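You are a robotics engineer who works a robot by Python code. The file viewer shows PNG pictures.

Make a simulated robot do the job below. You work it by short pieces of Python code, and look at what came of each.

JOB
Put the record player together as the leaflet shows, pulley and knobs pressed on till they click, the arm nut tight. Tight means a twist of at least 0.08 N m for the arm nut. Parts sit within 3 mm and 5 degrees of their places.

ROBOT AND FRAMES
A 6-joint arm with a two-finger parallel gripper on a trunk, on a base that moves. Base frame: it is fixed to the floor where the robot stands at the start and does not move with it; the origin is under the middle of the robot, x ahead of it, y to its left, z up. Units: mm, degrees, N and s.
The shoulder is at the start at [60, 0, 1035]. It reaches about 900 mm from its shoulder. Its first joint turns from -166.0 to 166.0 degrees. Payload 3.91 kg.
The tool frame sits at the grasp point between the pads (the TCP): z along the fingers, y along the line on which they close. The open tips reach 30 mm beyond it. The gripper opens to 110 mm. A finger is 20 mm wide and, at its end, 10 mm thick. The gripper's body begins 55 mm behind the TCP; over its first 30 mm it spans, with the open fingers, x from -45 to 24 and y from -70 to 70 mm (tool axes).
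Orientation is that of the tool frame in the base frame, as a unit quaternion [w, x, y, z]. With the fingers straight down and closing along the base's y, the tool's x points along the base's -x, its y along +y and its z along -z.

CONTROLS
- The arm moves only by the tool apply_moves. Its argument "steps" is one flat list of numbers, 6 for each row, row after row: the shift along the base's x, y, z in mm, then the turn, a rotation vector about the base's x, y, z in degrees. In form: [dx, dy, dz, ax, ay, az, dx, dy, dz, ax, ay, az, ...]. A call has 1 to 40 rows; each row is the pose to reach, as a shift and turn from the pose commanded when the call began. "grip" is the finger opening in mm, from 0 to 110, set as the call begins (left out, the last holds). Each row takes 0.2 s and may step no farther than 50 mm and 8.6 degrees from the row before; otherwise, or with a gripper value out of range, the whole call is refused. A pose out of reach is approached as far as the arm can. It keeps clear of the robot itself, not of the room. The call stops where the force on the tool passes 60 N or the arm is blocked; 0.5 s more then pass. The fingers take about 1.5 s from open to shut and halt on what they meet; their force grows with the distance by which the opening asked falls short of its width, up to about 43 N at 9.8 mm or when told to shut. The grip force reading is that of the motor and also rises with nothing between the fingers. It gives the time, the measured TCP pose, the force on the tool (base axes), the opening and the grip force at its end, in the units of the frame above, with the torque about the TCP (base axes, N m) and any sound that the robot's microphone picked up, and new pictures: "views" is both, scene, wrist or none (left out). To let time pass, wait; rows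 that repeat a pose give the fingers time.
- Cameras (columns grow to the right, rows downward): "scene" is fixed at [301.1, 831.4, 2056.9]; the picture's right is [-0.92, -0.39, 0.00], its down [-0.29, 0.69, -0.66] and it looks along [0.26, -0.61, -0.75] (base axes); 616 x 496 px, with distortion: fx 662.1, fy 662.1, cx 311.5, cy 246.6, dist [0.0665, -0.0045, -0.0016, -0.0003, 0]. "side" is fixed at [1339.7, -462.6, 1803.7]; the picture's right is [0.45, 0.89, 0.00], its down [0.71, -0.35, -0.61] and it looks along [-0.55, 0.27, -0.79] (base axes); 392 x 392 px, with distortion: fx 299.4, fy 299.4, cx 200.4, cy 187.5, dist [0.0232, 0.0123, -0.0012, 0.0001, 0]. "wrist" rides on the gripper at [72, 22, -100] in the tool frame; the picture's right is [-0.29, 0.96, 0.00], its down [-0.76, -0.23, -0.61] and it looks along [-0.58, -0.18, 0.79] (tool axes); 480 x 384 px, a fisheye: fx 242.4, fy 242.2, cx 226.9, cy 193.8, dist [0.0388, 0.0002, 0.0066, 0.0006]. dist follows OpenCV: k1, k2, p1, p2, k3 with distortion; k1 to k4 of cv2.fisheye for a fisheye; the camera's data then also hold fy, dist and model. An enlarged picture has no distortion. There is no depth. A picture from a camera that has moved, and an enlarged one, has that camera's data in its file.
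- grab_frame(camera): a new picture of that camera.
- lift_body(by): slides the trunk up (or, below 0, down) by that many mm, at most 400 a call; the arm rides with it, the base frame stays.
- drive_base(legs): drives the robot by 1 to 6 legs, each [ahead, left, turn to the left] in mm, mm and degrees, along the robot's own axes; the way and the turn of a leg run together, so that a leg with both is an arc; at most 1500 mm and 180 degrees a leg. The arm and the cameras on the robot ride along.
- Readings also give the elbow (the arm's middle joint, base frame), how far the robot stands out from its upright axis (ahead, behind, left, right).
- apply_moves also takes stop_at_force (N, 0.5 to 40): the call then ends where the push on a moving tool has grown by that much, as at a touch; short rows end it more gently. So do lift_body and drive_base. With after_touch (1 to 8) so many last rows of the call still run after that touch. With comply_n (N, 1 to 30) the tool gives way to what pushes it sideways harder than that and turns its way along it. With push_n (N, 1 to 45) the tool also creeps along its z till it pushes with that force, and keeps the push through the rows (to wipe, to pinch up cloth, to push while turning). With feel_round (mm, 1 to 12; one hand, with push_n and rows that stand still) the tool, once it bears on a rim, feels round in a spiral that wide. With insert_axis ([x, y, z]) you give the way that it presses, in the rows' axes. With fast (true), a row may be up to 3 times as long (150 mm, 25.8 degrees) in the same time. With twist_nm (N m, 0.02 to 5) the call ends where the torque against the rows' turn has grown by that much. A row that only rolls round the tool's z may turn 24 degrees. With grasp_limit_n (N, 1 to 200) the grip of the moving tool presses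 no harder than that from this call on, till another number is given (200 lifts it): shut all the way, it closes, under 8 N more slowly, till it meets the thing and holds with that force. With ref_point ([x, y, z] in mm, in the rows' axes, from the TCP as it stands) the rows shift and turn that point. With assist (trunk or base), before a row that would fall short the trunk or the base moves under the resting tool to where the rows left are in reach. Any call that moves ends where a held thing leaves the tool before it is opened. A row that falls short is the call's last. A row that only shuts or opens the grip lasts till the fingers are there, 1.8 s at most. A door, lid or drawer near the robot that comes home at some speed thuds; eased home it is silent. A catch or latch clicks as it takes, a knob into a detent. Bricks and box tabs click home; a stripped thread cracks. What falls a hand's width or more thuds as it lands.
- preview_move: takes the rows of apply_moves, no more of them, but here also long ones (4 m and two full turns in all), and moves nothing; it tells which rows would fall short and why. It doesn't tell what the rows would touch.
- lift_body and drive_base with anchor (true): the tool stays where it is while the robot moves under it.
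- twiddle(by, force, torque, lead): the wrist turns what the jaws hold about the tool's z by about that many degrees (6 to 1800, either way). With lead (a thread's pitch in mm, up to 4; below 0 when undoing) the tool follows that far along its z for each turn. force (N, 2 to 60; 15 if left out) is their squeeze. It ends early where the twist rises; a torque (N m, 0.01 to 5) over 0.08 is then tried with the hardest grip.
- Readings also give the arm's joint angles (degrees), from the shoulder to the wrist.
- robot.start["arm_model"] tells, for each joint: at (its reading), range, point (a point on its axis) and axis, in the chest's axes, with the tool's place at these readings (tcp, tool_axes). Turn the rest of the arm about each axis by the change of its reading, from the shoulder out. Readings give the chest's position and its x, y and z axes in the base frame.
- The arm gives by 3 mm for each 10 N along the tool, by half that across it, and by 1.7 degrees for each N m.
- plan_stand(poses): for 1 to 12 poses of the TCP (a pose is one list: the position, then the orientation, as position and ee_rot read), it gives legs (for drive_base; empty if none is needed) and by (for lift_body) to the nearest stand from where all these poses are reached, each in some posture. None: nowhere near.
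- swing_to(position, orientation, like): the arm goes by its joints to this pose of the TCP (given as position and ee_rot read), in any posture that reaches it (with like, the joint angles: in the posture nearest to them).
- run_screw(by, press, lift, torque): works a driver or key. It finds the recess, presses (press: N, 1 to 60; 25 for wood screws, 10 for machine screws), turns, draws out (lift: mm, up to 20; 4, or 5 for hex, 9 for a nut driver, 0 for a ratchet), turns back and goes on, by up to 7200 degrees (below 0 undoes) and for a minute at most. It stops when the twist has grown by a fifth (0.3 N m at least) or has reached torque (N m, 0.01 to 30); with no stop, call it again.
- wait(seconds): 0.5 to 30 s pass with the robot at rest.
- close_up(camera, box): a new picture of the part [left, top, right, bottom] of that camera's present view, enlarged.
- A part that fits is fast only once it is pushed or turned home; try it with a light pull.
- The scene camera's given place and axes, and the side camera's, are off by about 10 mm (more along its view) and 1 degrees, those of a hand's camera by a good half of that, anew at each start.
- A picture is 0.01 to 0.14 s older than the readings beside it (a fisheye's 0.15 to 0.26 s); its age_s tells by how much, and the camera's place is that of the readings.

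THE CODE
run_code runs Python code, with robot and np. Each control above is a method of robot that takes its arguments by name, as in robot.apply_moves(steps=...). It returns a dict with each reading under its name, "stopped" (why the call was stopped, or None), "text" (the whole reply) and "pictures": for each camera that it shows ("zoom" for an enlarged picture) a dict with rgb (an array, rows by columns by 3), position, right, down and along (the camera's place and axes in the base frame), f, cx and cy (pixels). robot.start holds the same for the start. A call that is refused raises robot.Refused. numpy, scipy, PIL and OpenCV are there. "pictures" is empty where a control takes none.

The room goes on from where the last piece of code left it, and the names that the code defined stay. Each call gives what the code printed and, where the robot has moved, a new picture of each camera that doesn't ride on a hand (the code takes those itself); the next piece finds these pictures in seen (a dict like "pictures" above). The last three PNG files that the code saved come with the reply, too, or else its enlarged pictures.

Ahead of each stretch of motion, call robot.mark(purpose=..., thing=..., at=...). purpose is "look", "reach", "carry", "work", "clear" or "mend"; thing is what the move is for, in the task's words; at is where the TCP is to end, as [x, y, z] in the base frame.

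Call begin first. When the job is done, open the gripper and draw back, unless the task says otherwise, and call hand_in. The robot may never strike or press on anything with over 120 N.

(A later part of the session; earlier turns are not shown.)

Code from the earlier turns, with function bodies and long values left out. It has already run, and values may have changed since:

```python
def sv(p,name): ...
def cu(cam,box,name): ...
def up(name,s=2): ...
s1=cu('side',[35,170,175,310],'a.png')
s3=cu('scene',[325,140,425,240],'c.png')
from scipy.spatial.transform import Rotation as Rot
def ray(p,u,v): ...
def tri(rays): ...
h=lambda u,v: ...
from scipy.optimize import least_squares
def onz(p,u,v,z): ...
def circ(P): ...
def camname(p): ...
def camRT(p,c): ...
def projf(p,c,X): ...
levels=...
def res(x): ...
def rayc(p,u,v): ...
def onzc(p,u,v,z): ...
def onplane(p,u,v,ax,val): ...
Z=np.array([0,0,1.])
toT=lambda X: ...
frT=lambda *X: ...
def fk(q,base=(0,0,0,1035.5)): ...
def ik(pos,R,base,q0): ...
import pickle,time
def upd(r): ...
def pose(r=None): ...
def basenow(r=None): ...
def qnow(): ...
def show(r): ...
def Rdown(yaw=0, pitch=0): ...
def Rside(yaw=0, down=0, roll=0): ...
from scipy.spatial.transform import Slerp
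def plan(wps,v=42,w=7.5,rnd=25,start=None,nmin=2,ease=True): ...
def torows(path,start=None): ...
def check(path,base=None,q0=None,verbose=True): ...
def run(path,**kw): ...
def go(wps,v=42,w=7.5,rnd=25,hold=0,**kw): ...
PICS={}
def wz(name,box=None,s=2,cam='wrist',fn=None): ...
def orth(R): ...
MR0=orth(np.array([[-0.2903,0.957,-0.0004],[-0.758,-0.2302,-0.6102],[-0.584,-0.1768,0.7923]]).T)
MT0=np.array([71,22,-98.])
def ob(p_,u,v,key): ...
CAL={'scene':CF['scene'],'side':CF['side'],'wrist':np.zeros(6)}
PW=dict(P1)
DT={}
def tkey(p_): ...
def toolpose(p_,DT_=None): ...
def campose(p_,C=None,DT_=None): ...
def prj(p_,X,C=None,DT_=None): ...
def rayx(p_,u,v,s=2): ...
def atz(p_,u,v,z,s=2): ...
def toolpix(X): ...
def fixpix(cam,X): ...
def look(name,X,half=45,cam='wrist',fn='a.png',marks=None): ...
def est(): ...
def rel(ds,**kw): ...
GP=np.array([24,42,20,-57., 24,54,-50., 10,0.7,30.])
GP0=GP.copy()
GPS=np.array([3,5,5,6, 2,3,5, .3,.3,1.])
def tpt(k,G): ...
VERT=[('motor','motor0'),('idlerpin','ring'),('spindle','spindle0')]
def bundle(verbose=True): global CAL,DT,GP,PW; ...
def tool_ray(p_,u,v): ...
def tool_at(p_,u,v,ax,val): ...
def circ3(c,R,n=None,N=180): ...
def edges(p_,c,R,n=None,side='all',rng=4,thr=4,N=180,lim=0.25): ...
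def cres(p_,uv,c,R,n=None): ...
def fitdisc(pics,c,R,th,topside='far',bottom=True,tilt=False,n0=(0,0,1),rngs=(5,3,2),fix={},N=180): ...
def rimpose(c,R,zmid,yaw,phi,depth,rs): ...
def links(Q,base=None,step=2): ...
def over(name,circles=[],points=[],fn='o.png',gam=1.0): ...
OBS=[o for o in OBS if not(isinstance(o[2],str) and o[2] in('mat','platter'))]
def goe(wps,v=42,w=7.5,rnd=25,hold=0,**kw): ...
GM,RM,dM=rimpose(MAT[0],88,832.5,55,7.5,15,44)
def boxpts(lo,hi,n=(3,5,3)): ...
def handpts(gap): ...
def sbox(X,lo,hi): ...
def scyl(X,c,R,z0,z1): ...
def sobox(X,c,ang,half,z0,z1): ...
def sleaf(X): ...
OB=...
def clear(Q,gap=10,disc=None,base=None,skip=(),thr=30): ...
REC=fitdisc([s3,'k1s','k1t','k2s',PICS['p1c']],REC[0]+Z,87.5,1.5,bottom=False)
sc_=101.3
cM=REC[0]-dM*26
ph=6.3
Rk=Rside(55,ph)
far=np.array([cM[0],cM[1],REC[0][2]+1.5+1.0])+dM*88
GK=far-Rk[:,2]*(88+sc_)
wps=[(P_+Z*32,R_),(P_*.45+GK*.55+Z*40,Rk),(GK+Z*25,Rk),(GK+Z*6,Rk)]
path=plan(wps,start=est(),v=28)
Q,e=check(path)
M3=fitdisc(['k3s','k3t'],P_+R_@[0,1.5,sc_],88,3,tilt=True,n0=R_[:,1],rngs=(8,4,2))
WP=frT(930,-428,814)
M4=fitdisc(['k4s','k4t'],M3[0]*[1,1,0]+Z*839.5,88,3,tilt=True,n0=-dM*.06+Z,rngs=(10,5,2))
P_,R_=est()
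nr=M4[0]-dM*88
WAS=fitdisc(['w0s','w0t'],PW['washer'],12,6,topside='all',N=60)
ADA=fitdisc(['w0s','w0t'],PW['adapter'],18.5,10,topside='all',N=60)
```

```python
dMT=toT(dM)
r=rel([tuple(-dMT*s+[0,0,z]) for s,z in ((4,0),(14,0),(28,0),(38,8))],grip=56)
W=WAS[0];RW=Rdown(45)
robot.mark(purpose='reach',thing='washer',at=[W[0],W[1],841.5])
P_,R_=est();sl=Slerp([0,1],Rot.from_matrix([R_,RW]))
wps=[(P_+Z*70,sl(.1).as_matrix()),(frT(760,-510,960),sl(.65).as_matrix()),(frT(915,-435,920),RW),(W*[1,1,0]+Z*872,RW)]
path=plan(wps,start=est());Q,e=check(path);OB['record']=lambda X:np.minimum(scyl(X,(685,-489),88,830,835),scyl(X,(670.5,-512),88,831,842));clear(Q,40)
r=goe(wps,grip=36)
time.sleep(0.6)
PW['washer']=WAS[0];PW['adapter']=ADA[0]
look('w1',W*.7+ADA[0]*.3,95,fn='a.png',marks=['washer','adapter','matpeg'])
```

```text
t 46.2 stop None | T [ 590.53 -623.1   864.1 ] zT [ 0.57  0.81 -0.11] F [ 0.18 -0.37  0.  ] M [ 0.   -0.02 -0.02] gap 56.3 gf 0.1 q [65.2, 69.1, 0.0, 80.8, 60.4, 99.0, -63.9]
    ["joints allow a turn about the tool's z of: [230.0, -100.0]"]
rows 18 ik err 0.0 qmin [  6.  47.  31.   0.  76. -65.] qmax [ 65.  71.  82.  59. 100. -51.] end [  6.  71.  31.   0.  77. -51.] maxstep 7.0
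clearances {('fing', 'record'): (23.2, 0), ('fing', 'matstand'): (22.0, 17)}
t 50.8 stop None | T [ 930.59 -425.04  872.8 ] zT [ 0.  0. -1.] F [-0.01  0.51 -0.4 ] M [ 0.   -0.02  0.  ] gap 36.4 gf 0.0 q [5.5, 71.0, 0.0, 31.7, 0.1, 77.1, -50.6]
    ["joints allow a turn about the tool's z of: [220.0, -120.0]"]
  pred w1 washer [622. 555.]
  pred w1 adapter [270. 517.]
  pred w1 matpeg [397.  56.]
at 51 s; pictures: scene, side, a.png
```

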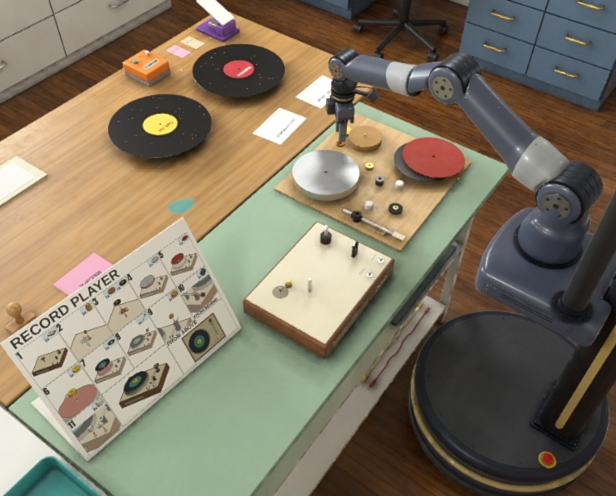

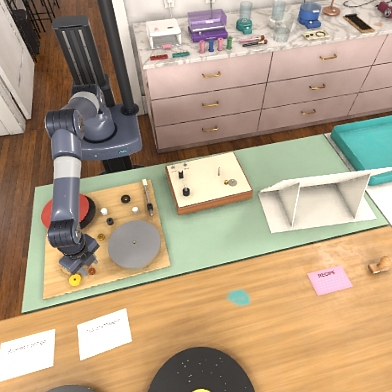

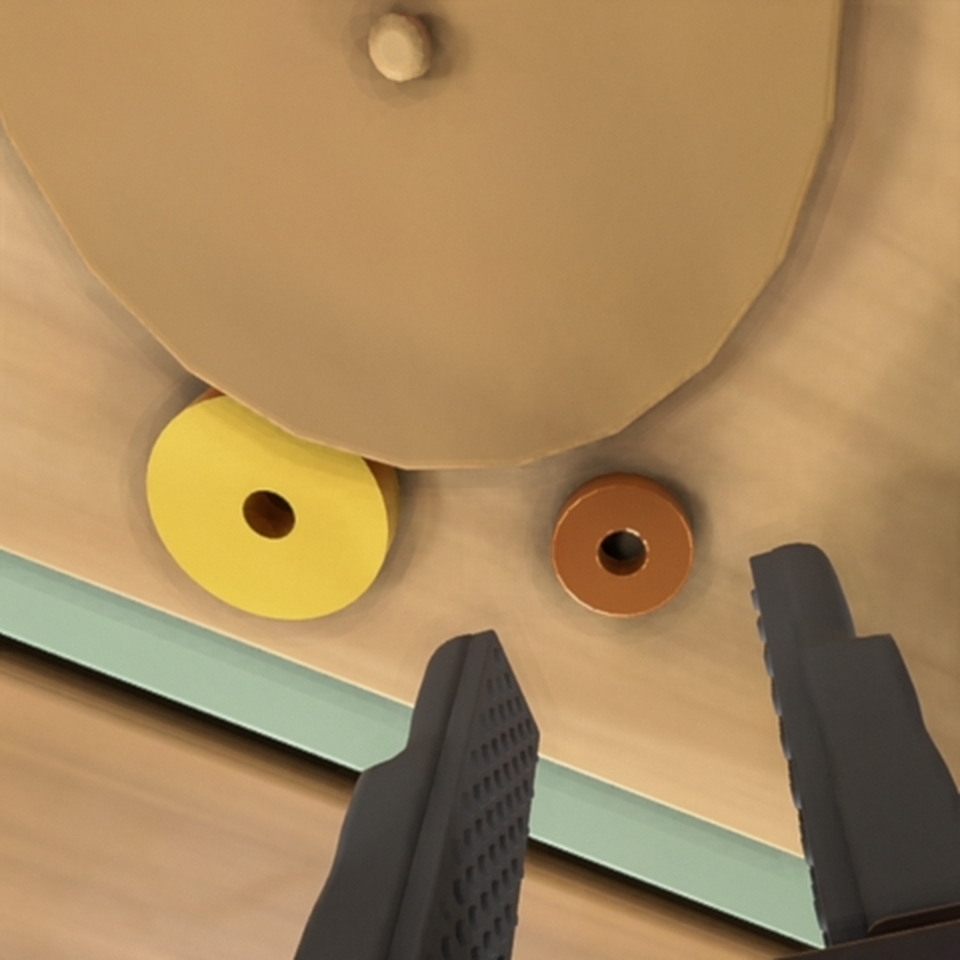

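```python
def fixpose(obs,keep=True,sig=(0.8,0.0015)):
    L=[(PICS[n],np.array(h(u_,v_)),k) for n,u_,v_,k in obs];key=tkey(L[0][0])
    def f(d):
        D={key:d};o=[]
        for p_,uv,k in L:
            if isinstance(k,str): X=PW[k]
            else: a,b=toolpose(p_,D);X=a+b@tpt(k,GP)
            q,dd=prj(p_,X,None,D);o+=list((q-uv)*dd/p_['f']/0.25)
        return np.r_[o,d[:3]/sig[0],d[3:]/sig[1]]
    s=least_squares(f,np.zeros(6),x_scale=[1,1,1,.002,.002,.002],loss='soft_l1');DT[key]=s.x
    print('fix',toT(s.x[:3]),np.degrees(toT(s.x[3:])),'res',(s.fun[:-6]*.25).round(1))
    if keep: OBS.extend(L)
fixpose([('w1',623,552,'washer'),('w1',269,514,'adapter'),('w1',396,47,'matpeg')])
P_,R_=est();d=toT(W-P_);print(d);z0=P_[2]
r=rel([(d[0]*f,d[1]*f,z-z0) for f,z in ((.5,868),(1,862),(1,856),(1,851),(1,847),(1,844.5),(1,843),(1,842),(1,841.5))],stop_at_force=2.5)
if r['stopped']: r=rel([(0,0,1.2)]*2)
time.sleep(0.5)
look('w2',W,55,fn='a.png',marks=['washer'])
print(tool_at('w2',*(prj(PICS['w2'],W)[0]*2+.5),2,26))
```

```text
fix [ 0.71  0.28 -0.3 ] [ 0.   -0.   -0.01] res [-0.   0.  -0.  -0.1  0.   0.1]
[ -1.27  -3.4  -57.75]
t 53.0 stop None | T [ 927.72 -431.61  839.1 ] zT [ 0.  0. -1.] F [-0.63  0.07 -0.8 ] M [-0.02  0.05  0.  ] gap 36.4 gf 0.1 q [6.0, 73.0, 0.0, 33.3, 0.2, 73.6, -51.2]
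    ["joints allow a turn about the tool's z of: [220.0, -120.0]"]
  pred w2 washer [484. 497.]
[-5.01  0.57 26.  ]
at 53 s; pictures: scene, side, a.png
```

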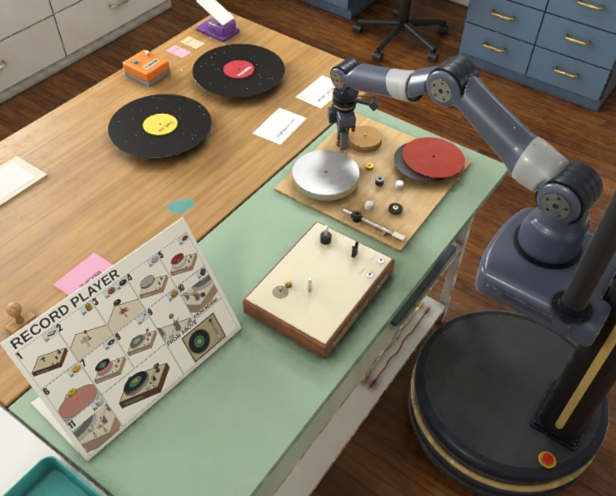

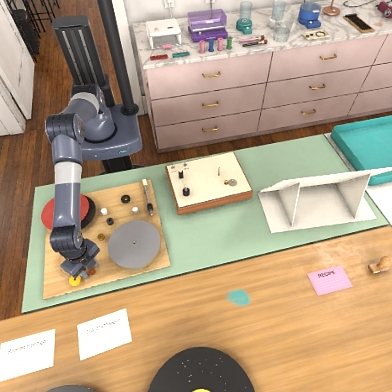

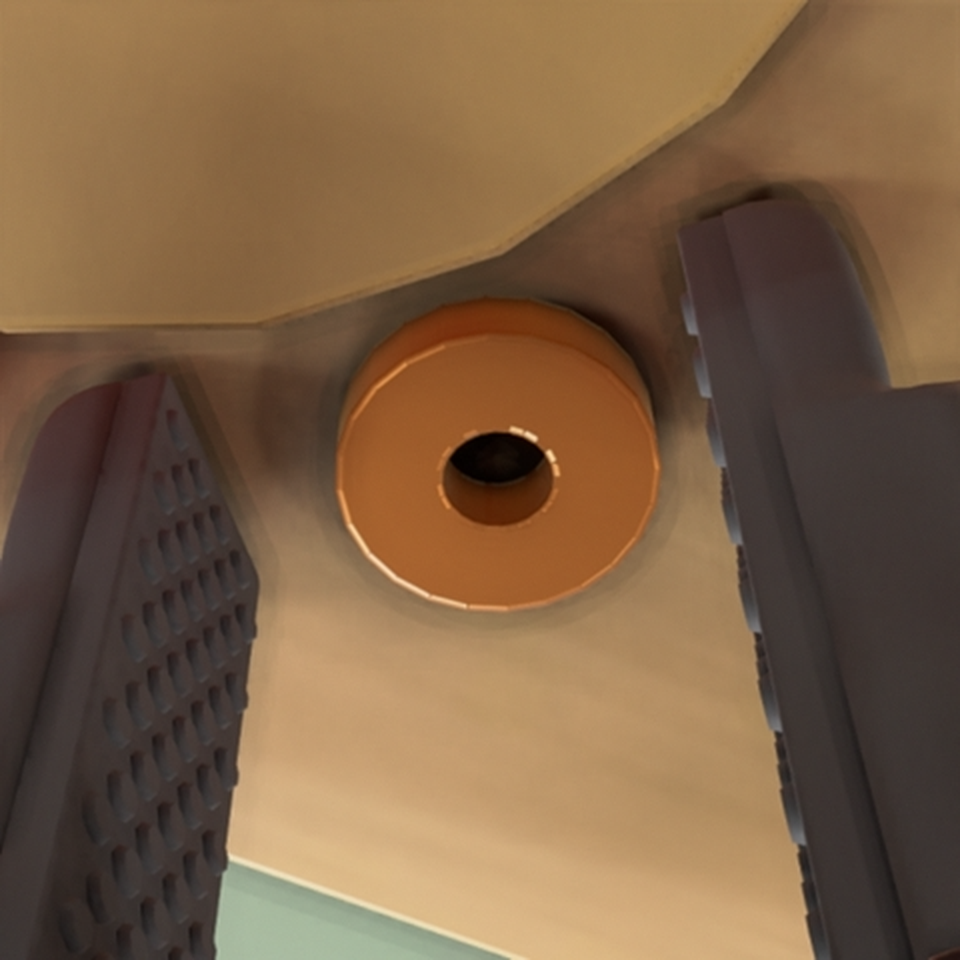

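```python
print(tool_at('w2',498,478,2,25.5))
r=rel([(0,0,0)],grip=0,grasp_limit_n=25)
time.sleep(0.4)
S=PW['spindle']
robot.mark(purpose='carry',thing='washer',at=[S[0],S[1],890])
P_,R_=est()
r=goe([(P_+Z*60,RW),(frT(820,-230,965),RW),(frT(668,80,975),RW),(S*[1,1,0]+Z*955,RW)],v=42)
time.sleep(0.8)
look('w3',S,90,fn='a.png',marks=['spindle','spindle0','idlerpin','ring'])
look('w3t',S,24,cam='side',fn='b.png',marks=['spindle'])
look('w3s',S,36,cam='scene',fn='c.png',marks=['spindle'])
```

```text
[-3.48  2.1  25.5 ]
t 53.8 stop None | T [ 927.88 -431.88  841.5 ] zT [-0.  0. -1.] F [-0.29  1.78  1.3 ] M [0.02 0.02 0.01] gap 23.1 gf 16.3 q [6.1, 73.2, 0.0, 32.9, 0.1, 73.9, -51.6]
    ['mean force: [-0.04, 0.38, 0.47]', "joints allow a turn about the tool's z of: [220.0, -120.0]"]
t 57.7 stop None | T [660.15 101.97 954.5 ] zT [-0.  0. -1.] F [ 1.14 -0.06  0.2 ] M [ 0.04 -0.01  0.  ] gap 22.6 gf 24.7 q [-50.5, 54.8, 0.0, 48.9, 0.1, 76.2, 5.0]
    ["joints allow a turn about the tool's z of: [160.0, -170.0]"]
  pred w3 spindle [488. 529.]
  pred w3 spindle0 [489. 421.]
  pred w3 idlerpin [551. 763.]
  pred w3 ring [548. 719.]
  pred w3t spindle [395. 404.]
  pred w3s spindle [629. 511.]
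at 58 s; pictures: scene, side, a.png, b.png, c.png
```

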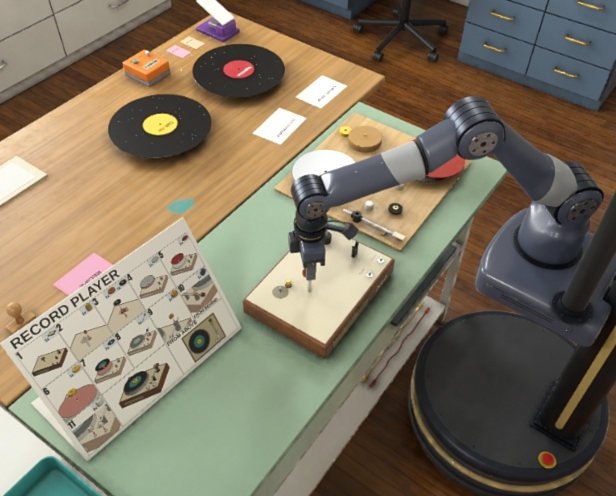

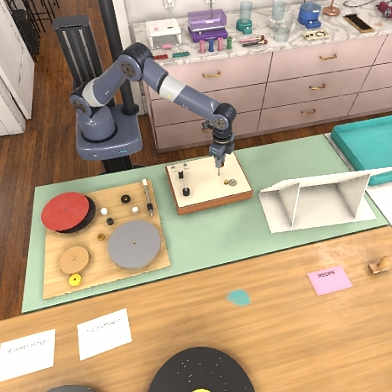

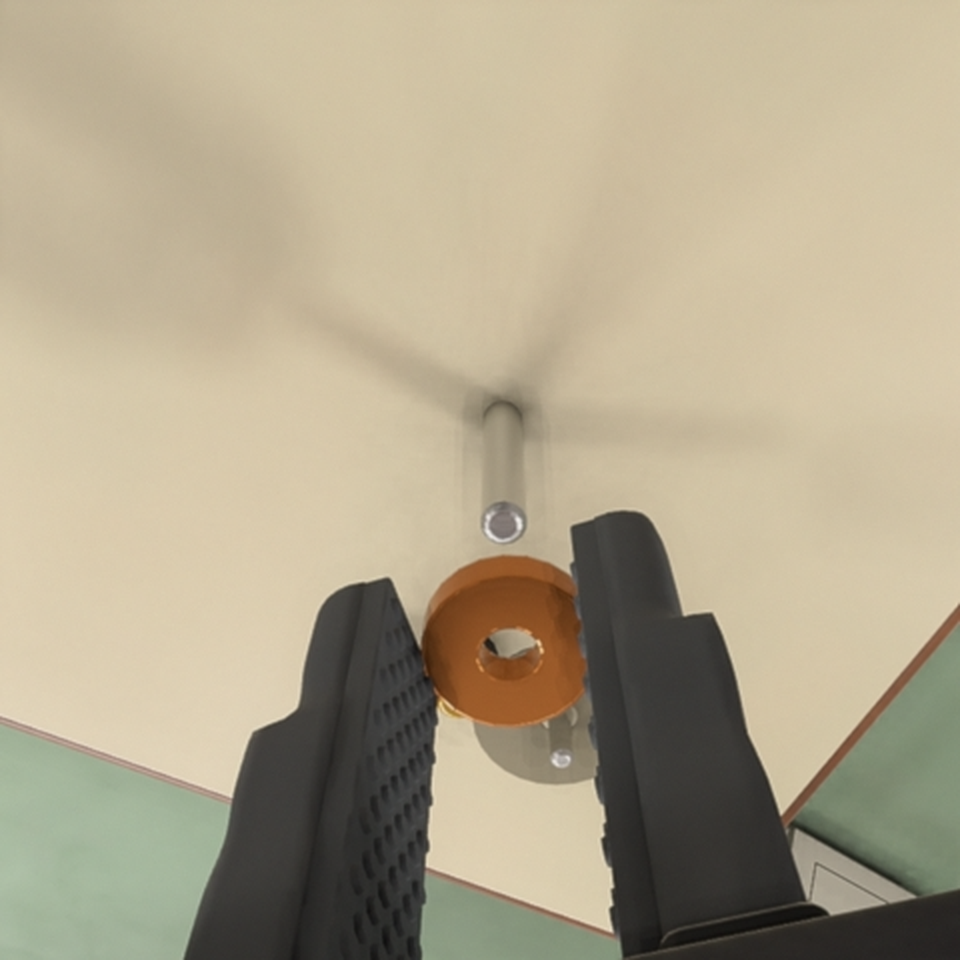

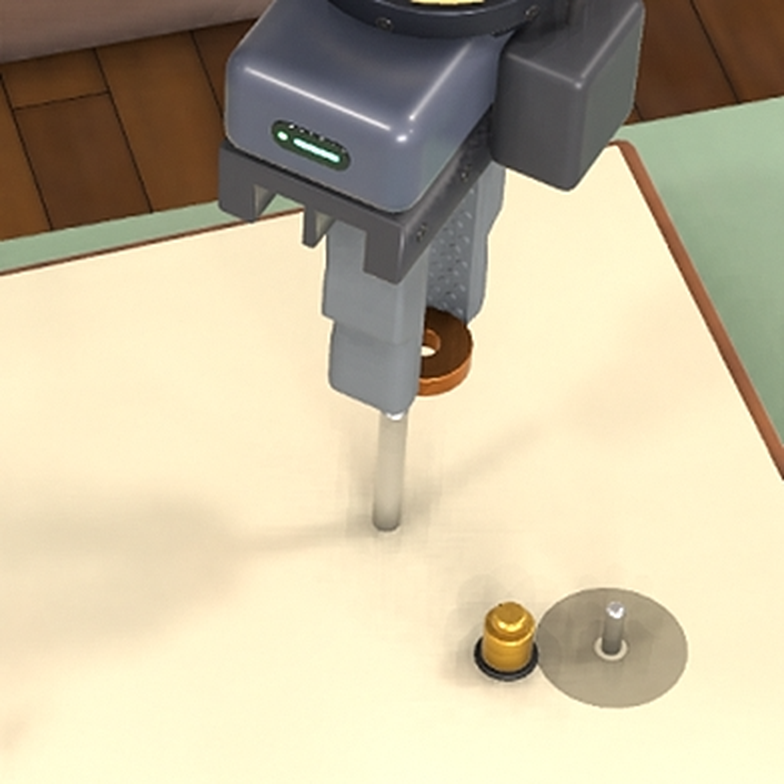

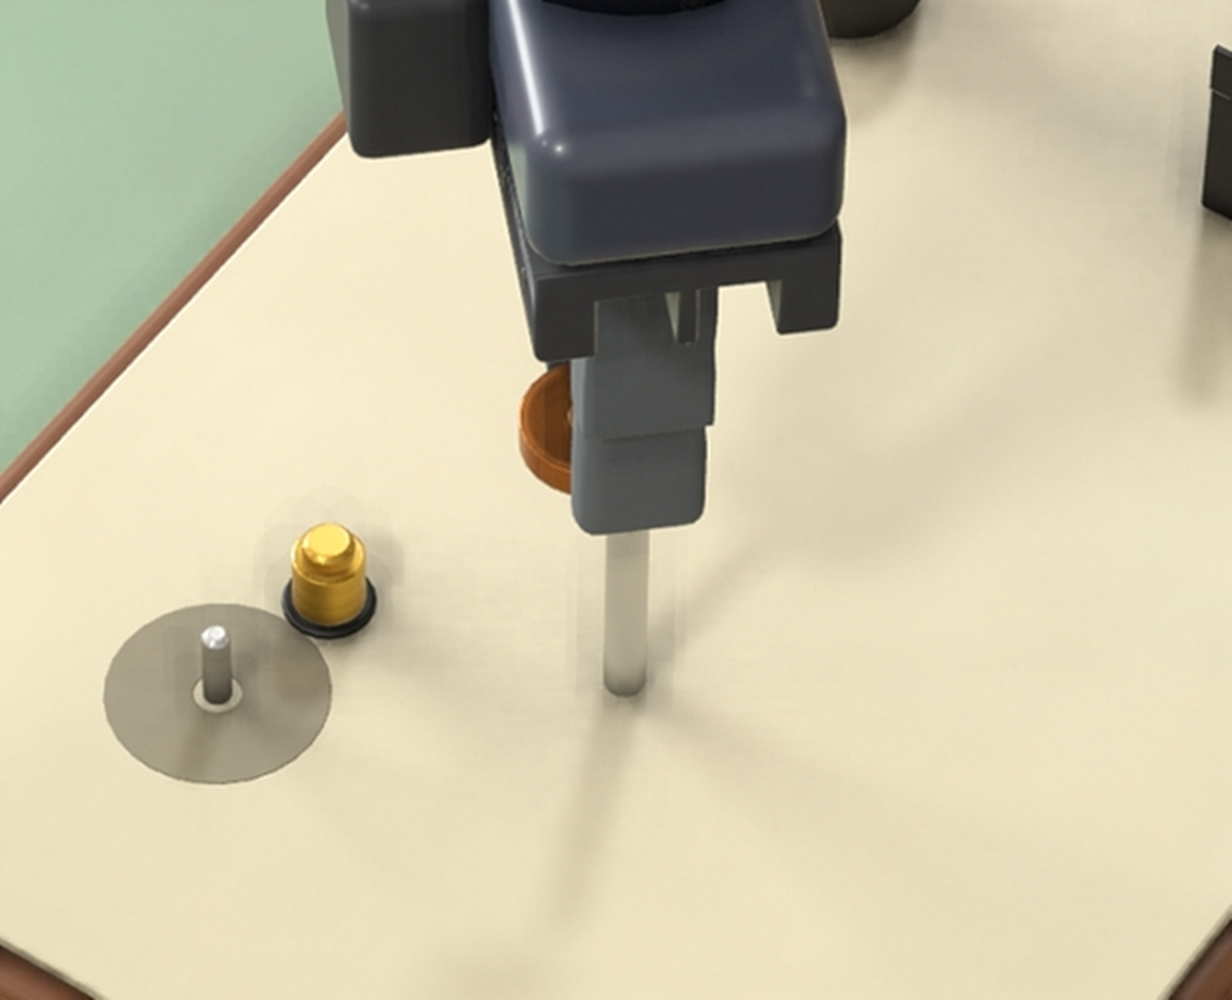

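```python
fixpose([('w3',503,523,'spindle'),('w3',503,418,'spindle0'),('w3',561,759,'idlerpin'),('w3t',422,233,('so',-1,-1)),('w3t',466,173,('si',-1,-1)),('w3t',398,283,('rail',-1,-1)),('w3s',537,360,('rail',-1,1)),('w3s',838,328,('rail',1,1))],sig=(2,.002))
P_,R_=est();print('est',toT(P_))
print(tool_at('w3',511,654,1,0),tool_at('w3',511,654,2,26))
look('w3z',P_+R_@[-3.5,0,26],40,fn='a.png')
Wd=fitdisc(['w3z','w3t','w3s'],P_+R_@tool_at('w3',511,654,2,26),12,6,topside='all',tilt=True,N=90,rngs=(4,2,2));print(R_.T@(Wd[0]-P_),R_.T@Wd[3])
over('w3z',[(Wd[0],Wd[1],Wd[3]),(Wd[0]-Wd[3]*Wd[2],Wd[1],Wd[3]),(Wd[0],4,Wd[3])],fn='a.png')
```

```text
fix [ 1.24 -1.04 -0.33] [-0.34 -0.43  0.07] res [-0.2  0.4 -0.2 -0.3  0.1  0.2 -0.  -0.2  0.1  0.1 -0.3  0.1  0.1 -0.  -0.6 -0.3]
est [661.39 100.94 954.17]
[-4.82  0.   27.21] [-4.09  0.2  26.  ]
disc c [663.76 104.35 928.1 ] R 11.93 th 6.48 n [-0.022, 0.044, 0.999] npts [30, 47, 32, 5, 20, 15] med 0.09
[-4.05  0.92 26.07] [-0.02  0.04 -1.  ]
at 58 s; pictures: a.png
```

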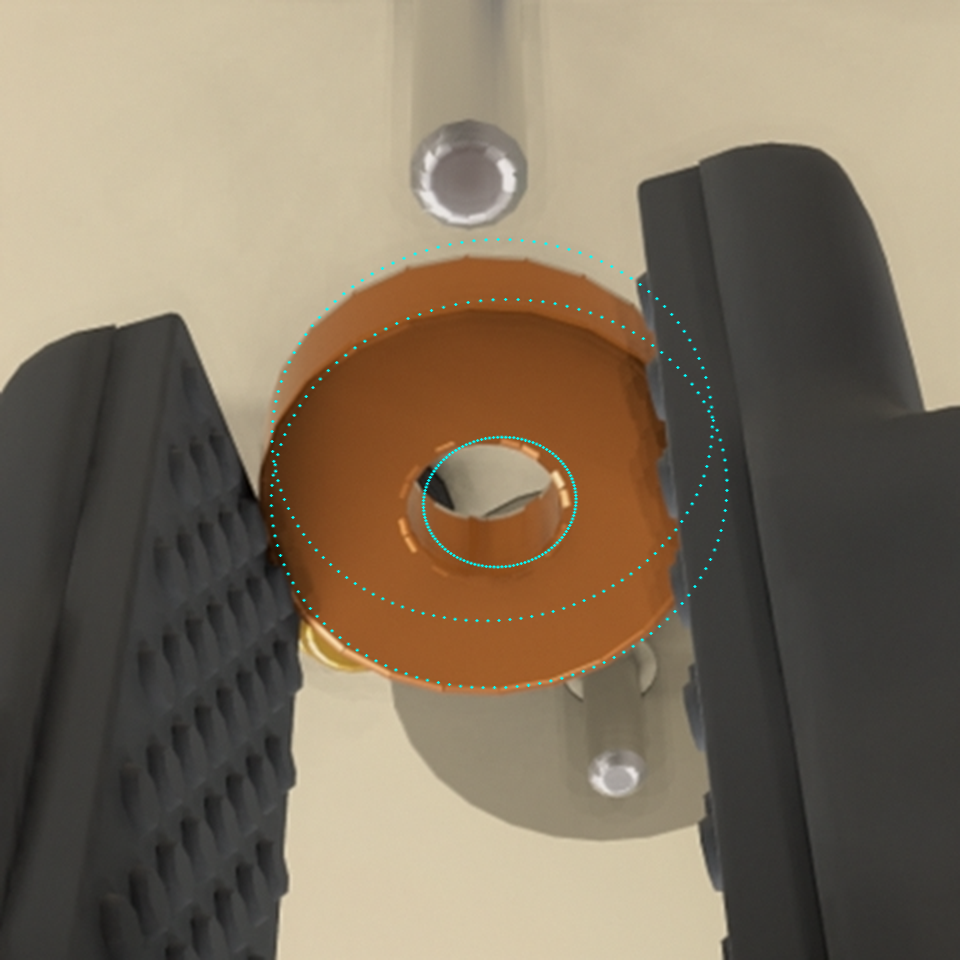

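```python
import inspect
ob('w3z',469,177,'spindle');ob('w3z',618,777,'idlerpin');ob('w3z',178,314,('pad',1,-1,22.6));ob('w3z',639,186,('pad',1,1,22.6))
ob('w3t',616,607,'idlerpin');ob('w3t',611,649,'ring');ob('w3t',511,613,'pultop');ob('w3s',331,540,'pultop');ob('w3s',216,635,'idlerpin');ob('w3s',218,693,'ring');ob('k1c',396,388,'pultop');ob('k1c',303,220,'spindle')
ob('w1',492,630,('pad',1,-1,36.4));ob('w1',750,558,('pad',1,1,36.4));ob('w1',539,735,('pad',-1,-1,36.4))
ob('w2',498,478,'washer');ob('w2',165,375,('pad',1,-1,36.4));ob('w2',678,232,('pad',1,1,36.4));ob('w2',258,578,('pad',-1,-1,36.4))
OBS=[o for o in OBS if not (o[0] is PICS['k1s'] and not isinstance(o[2],str) and o[2]==('rail',-1,1))]
from scipy.sparse import lil_matrix
def bundle(verbose=True,sp=1.3,sr=0.0015):
    global CAL,PW,DT,GP
    cnt={}
    for p_,uv,k in OBS:
        if isinstance(k,str): cnt.setdefault(k,[]).append((p_,uv))
    nm=[k for k in cnt if len({(p_['cam'],tkey(p_) if p_['cam']=='wrist' else 0) for p_,uv in cnt[k]})>1]
    for k in nm:
        if k not in PW: PW[k]=tri([rayx(p_,*uv,s=1) for p_,uv in cnt[k]])[0]
    use=[o for o in OBS if not isinstance(o[2],str) or o[2] in nm]
    tk=list(dict.fromkeys([tkey(p_) for p_,uv,k in use if p_['cam']=='wrist' or not isinstance(k,str)]))
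    TP={tkey(p_):p_['tcp'] for p_,uv,k in use if 'tcp' in p_}
    P0_=np.array([TP[k][0] for k in tk]);R0_=np.array([TP[k][1] for k in tk])
    ci=np.array([['scene','side','wrist'].index(p_['cam']) for p_,uv,k in use]);isw=np.array([isinstance(k,str) for p_,uv,k in use])
    ti=np.array([tk.index(tkey(p_)) if (p_['cam']=='wrist' or not isinstance(k,str)) else 0 for p_,uv,k in use]);wi=np.array([nm.index(k) if isinstance(k,str) else 0 for p_,uv,k in use])
    UV=np.array([uv for p_,uv,k in use]);F=np.array([p_['f'] for p_,uv,k in use]);CC=np.array([(p_['cx'],p_['cy']) for p_,uv,k in use])
    TA=np.zeros((len(use),3,len(GP)));TB=np.zeros((len(use),3))
    for i,(p_,uv,k) in enumerate(use):
        if not isinstance(k,str):
            TB[i]=tpt(k,np.zeros(len(GP)));TA[i]=np.array([tpt(k,e_)-TB[i] for e_ in np.eye(len(GP))]).T
    ex=np.array([0 if isinstance(k,str) else {'pad':.2,'rail':.6}.get(k[0],0.1) for p_,uv,k in use])
    FR=[orth(np.array([p_['right'],p_['down'],p_['along']]).T) for p_ in (s3,s1)];FT=[np.array(p_['position']) for p_ in (s3,s1)]
    n0=18+len(GP);n1=n0+6*len(tk)
    LV=[[nm.index(k) for k in L if k in nm] for L in levels];VV=[(nm.index(a),nm.index(b)) for a,b in VERT]
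    def f(x,rep=False):
        C=x[:18].reshape(3,6);G=x[18:n0];D=x[n0:n1].reshape(-1,6);X=x[n1:].reshape(-1,3)
        Pt=(P0_+D[:,:3])[ti];Rt=(Rot.from_rotvec(D[:,3:]).as_matrix()@R0_)[ti];RC=Rot.from_rotvec(C[:,3:]).as_matrix()
        W=np.where(isw[:,None],X[wi],Pt+np.einsum('nij,nj->ni',Rt,TA@G+TB))
        Rc=Rt@(RC[2]@MR0);tc=Pt+Rt@(MT0+C[2,:3])
        for j in (0,1): Rc[ci==j]=RC[j]@FR[j];tc[ci==j]=FT[j]+C[j,:3]
        y=np.einsum('nji,nj->ni',Rc,W-tc);d=y[:,2];e=(CC+F[:,None]*y[:,:2]/d[:,None]-UV)*(d/F)[:,None]
        sg=np.sqrt((0.6*d/F)**2+.1**2+ex**2)
        if rep: return [(o[0]['cam'],o[2],ee.round(1).tolist()) for o,ee,s_ in zip(use,e,sg) if np.linalg.norm(ee)>3*s_]
        o=[(e/sg[:,None]).ravel()]+[(X[L,2]-X[L,2].mean())/.3 for L in LV if L]+[(X[a]-X[b])[:2]/.1 for a,b in VV]
        o+=[(C[:2,:3]/10).ravel(),(C[:2,3:]/.015).ravel(),C[2,:3]/5,C[2,3:]/.01,(G-GP0)/GPS,(D[:,:3]/sp).ravel(),(D[:,3:]/sr).ravel()]
        return np.concatenate(o)
    x0=np.r_[CAL['scene'],CAL['side'],CAL['wrist'],GP,np.concatenate([DT.get(k,np.zeros(6)) for k in tk]),np.concatenate([PW[k] for k in nm])]
    sc=np.r_[np.tile([5,5,5,.005,.005,.005],3),[3]*len(GP),np.tile([1,1,1,.002,.002,.002],len(tk)),[5]*(3*len(nm))]
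    s=least_squares(f,x0,loss='soft_l1',x_scale=sc,max_nfev=30);x=s.x
    CAL={'scene':x[:6],'side':x[6:12],'wrist':x[12:18]};GP=x[18:n0];DT.update(zip(tk,x[n0:n1].reshape(-1,6)));PW.update(zip(nm,x[n1:].reshape(-1,3)))
    if verbose:
        print('rms',np.sqrt(np.mean(s.fun**2)).round(2),{k:(c[:3].round(1).tolist(),np.degrees(c[3:]).round(2).tolist()) for k,c in CAL.items()},'GP',GP);print('outliers',f(x,True))
        print('DT',[(toT(DT[k][:3]).round(1).tolist(),np.degrees(toT(DT[k][3:])).round(2).tolist()) for k in tk[-10:]])
t=time.time();bundle();print(time.time()-t)
for k in ['matpeg','plapeg','boardc1','boardc2','boardc3','boardc4','tabc1','tabc2','spindle','ring','washer','pulley2']: print(k,toT(PW[k]))
hole=tool_at('w3z',485,509,2,26.2);print(hole,tool_at('w3z',485,509,1,0))
P_,R_=est();print('est',toT(P_),'need',toT(PW['spindle']-(P_+R_@hole)))
```

```text
rms 0.65 {'scene': ([3.8, -4.6, 6.1], [-0.58, 0.81, 0.58]), 'side': ([-0.0, 1.7, -2.9], [-0.07, 0.01, 0.11]), 'wrist': ([0.8, -0.7, -1.7], [-0.48, 0.42, 0.0])} GP [ 23.42  45.84  25.11 -63.76  22.58  54.95 -54.97   9.59   0.86  29.83]
outliers [('side', ('pad', -1, -1, 45.9), [-1.5, 0.6])]
DT [([0.5, 1.1, -0.5], [-0.02, -0.1, 0.03]), ([-1.0, 0.5, 1.4], [0.23, -0.06, -0.01]), ([-0.3, -0.0, -0.1], [-0.0, 0.0, -0.0]), ([-0.6, -0.2, -0.3], [-0.0, 0.0, -0.0]), ([-0.4, -0.6, 0.3], [0.14, 0.11, -0.03]), ([0.0, 0.2, -0.3], [0.02, -0.02, 0.03]), ([-0.4, -0.6, -0.3], [-0.06, 0.1, -0.03]), ([0.2, 0.5, -0.3], [0.0, 0.0, 0.01]), ([1.3, -1.4, 0.4], [-0.32, -0.11, 0.02]), ([1.0, 0.0, 0.5], [0.0, -0.0, -0.0])]
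2.816251516342163
matpeg [ 879.36 -481.06  837.91]
plapeg [ 873.78 -271.56  848.19]
boardc1 [ 971.21 -165.58  807.29]
boardc2 [ 574.51 -175.89  807.39]
boardc3 [ 585.51 -592.98  807.45]
boardc4 [ 982.71 -582.2   807.58]
tabc1 [1006.3  -645.78  799.8 ]
tabc2 [ 490.83 -648.35  799.82]
spindle [659.44  99.95 901.58]
ring [712.15 142.17 857.2 ]
washer [ 929.34 -427.92  814.77]
pulley2 [ 614.32 -370.59  823.49]
[-4.18  0.09 26.2 ] [-4.51  0.   26.75]
est [661.42 100.61 954.86] need [ -4.89  -3.59 -27.07]
at 58 s; pictures: none, as the robot has not moved
```

```python
r=rel([(-4.4*f,-3.0*f,z) for f,z in ((.4,-3),(.9,-9),(1,-14),(1,-17),(1,-18))])
time.sleep(0.8)
look('w4',S,85,fn='a.png',marks=['spindle','spindle0','idlerpin','pultop'])
look('w4t',S,24,cam='side',fn='b.png',marks=['spindle'])
look('w4s',S,36,cam='scene',fn='c.png',marks=['spindle'])
```

```text
t 59.1 stop None | T [655.16  96.69 935.7 ] zT [-0.  0. -1.] F [-0.77  0.24  0.4 ] M [ 0.01 -0.01  0.  ] gap 22.6 gf 25.0 q [-50.6, 54.9, 0.0, 52.1, 0.1, 72.9, 5.1]
    ["joints allow a turn about the tool's z of: [160.0, -170.0]"]
  pred w4 spindle [483. 502.]
  pred w4 spindle0 [479. 354.]
  pred w4 idlerpin [550. 741.]
  pred w4 pultop [428. 678.]
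  pred w4t spindle [395. 404.]
  pred w4s spindle [629. 512.]
at 59 s; pictures: scene, side, a.png, b.png, c.png
```

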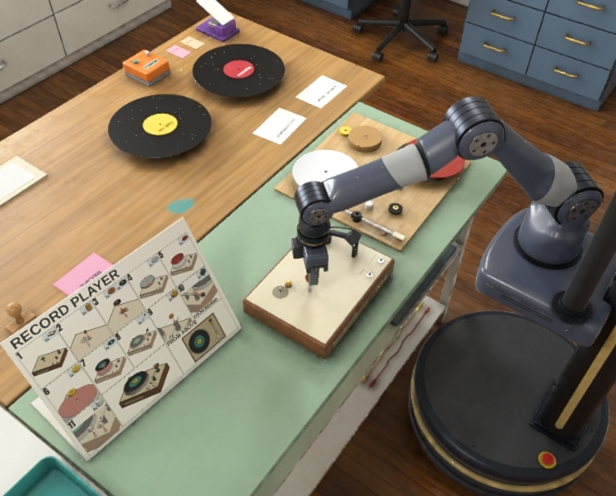

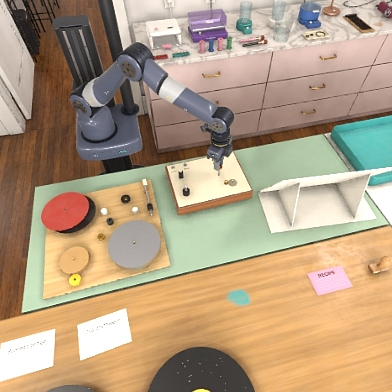

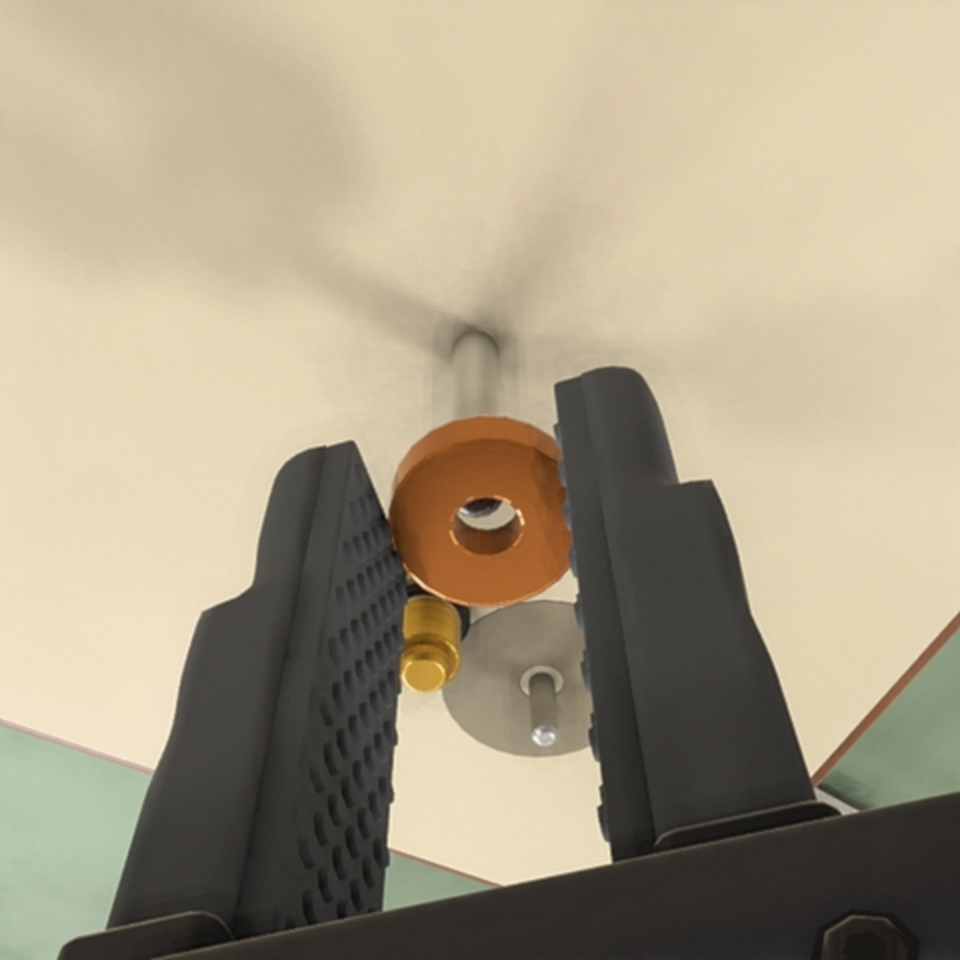

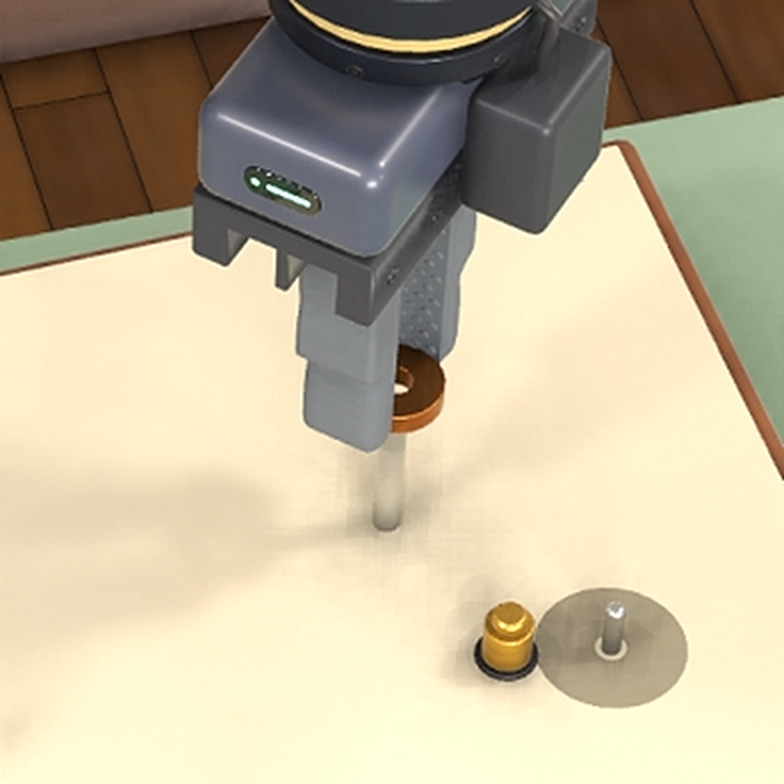

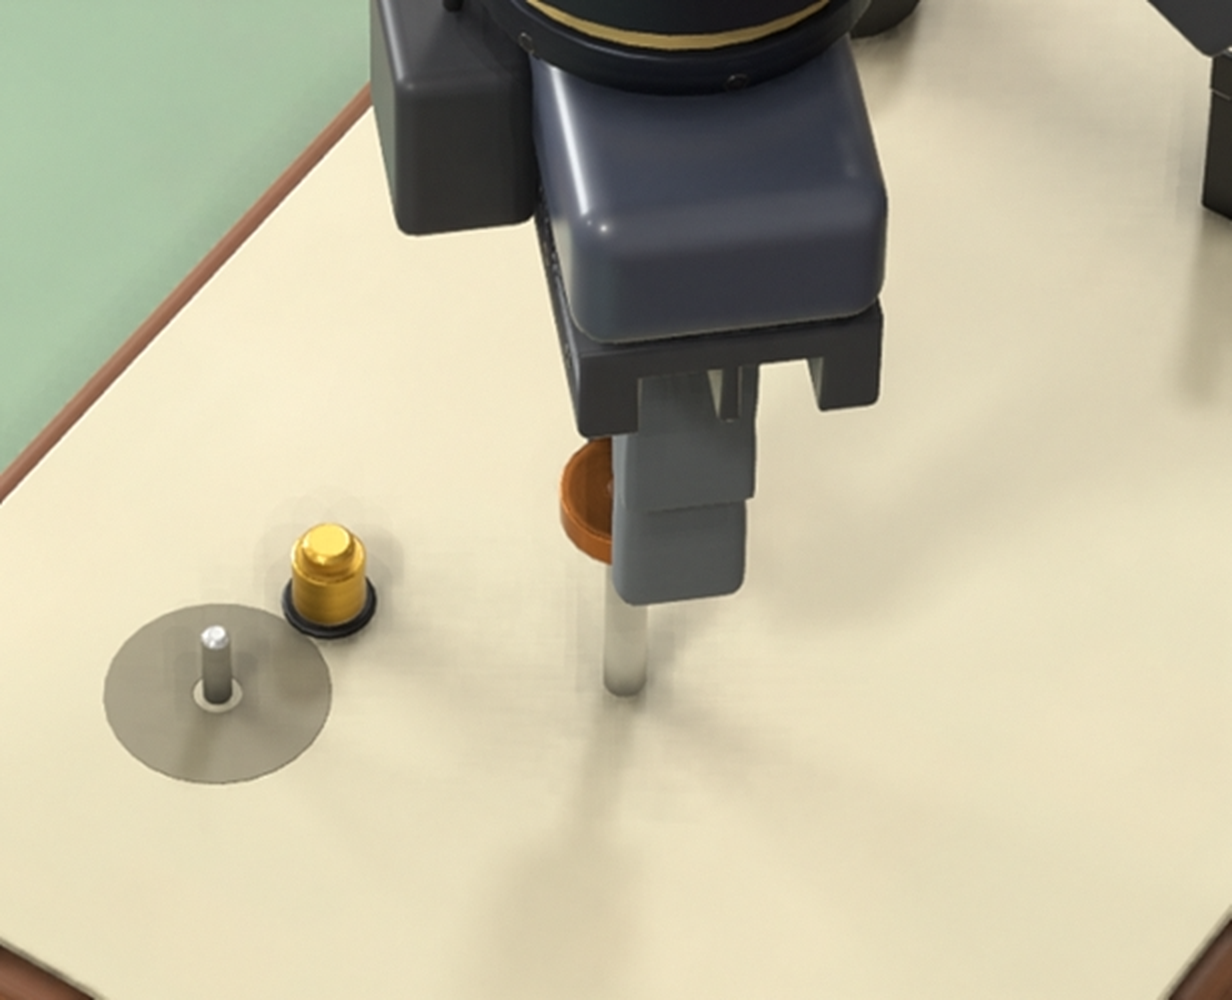

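```python
fixpose([('w4',475,351,'spindle0'),('w4',544,736,'idlerpin'),('w4',541,681,'ring'),('w4',424,673,'pultop'),('w4t',393,276,('so',-1,-1)),('w4t',437,216,('si',-1,-1)),('w4s',581,435,('rail',-1,1)),('w4s',879,404,('rail',1,1))],sig=(1.5,.0015))
P_,R_=est();d=toT(PW['spindle']-(P_+R_@hole));print('est',toT(P_),'need',d)
d=np.clip(d,-1.5,1.5)
r=rel([(d[0],d[1],-z) for z in (0.5,2,3.5,5,7,10,15,20,25,30,35,39,42,44,45.5,47,48)],stop_at_force=4)
```

```text
fix [0.07 0.71 0.46] [ 0.09 -0.01  0.02] res [-0.  -0.2  0.3  0.2  0.   0.  -0.1  0.2  0.  -0.3  0.1  0.   0.1  0.2 -0.4 -0.2]
est [655.23  97.4  936.16] need [ 1.35 -0.56 -8.39]
t 63.3 stop stopped in row 17: the force on the tool changed by as much as was asked; the commanded pose now lies on the row's line, as far along as the tool got | T [657.15  96.51 890.8 ] zT [-0.  0. -1.] F [-1.06  0.18  0.4 ] M [ 0.02 -0.01  0.  ] gap 22.6 gf 25.1 q [-50.4, 58.3, 0.0, 54.1, 0.2, 67.5, 4.8]
    ["joints allow a turn about the tool's z of: [160.0, -170.0]", "stopped in row 17: the force on the tool changed by as much as was asked; the commanded pose now lies on the row's line, as far along as the tool got"]
at 63 s; pictures: scene, side
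```

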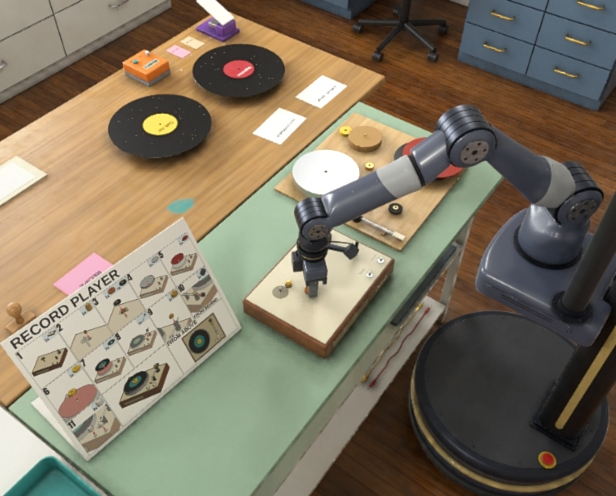

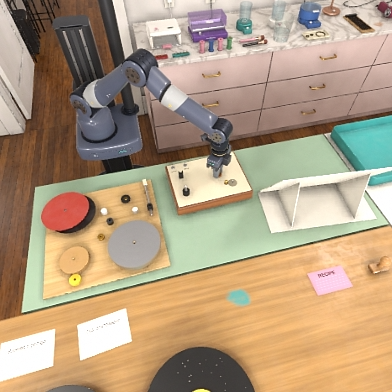

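```python
robot.mark(purpose='clear',thing='washer',at=list(pose()[0]+Z*55))
r=rel([(0,0,0.5),(0,0,1),(0,0,8),(0,0,28),(0,0,55)],grip=33)
I=PW['idler'];RI=Rdown(80)
robot.mark(purpose='reach',thing='idler wheel',at=[I[0],I[1],843])
S0=(frT(656.6,96.6,945),RW)
wps=[(frT(657,70,972),RW),(frT(657,-200,965),RI),(frT(657.5,-280,915),RI),(I*[1,1,0]+Z*868,RI)]
path=plan(wps,start=S0);Q,e=check(path);clear(Q,50)
r=upd(robot.apply_moves(steps=torows(path,S0),grip=50));show(r)
time.sleep(0.8)
look('i1',I,85,fn='a.png',marks=['idler','knobB'])
look('i1s',S,36,cam='scene',fn='b.png')
```

```text
t 65.0 stop None | T [657.13  95.17 943.5 ] zT [-0.  0. -1.] F [-0.14  0.17  0.8 ] M [-0.02  0.03  0.02] gap 32.8 gf 0.0 q [-50.4, 54.3, 0.0, 51.5, 0.2, 74.1, 4.8]
    ["joints allow a turn about the tool's z of: [160.0, -170.0]"]
rows 13 ik err 0.0 qmin [-50.  28.  53.   0.  41. -69.] qmax [-11.  53. 103.   0.  74.   5.] end [-11.  36. 103.   0.  41. -69.] maxstep 10.0
clearances {('fing', 'spindle'): (26.3, 0), ('fing', 'idler'): (15.0, 12), ('fing', 'board'): (30.0, 12), ('fing', 'knobB'): (27.9, 12)}
t 68.0 stop None | T [ 656.74 -288.56  866.3 ] zT [ 0.  0. -1.] F [-0.39  0.84 -0.6 ] M [-0.    0.01 -0.02] gap 49.7 gf 0.1 q [-11.1, 36.2, 0.0, 103.4, -0.1, 40.3, -68.9]
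    ["joints allow a turn about the tool's z of: [240.0, -100.0]"]
  pred i1 idler [481. 512.]
  pred i1 knobB [216. 840.]
at 68 s; pictures: scene, side, a.png, b.png
```

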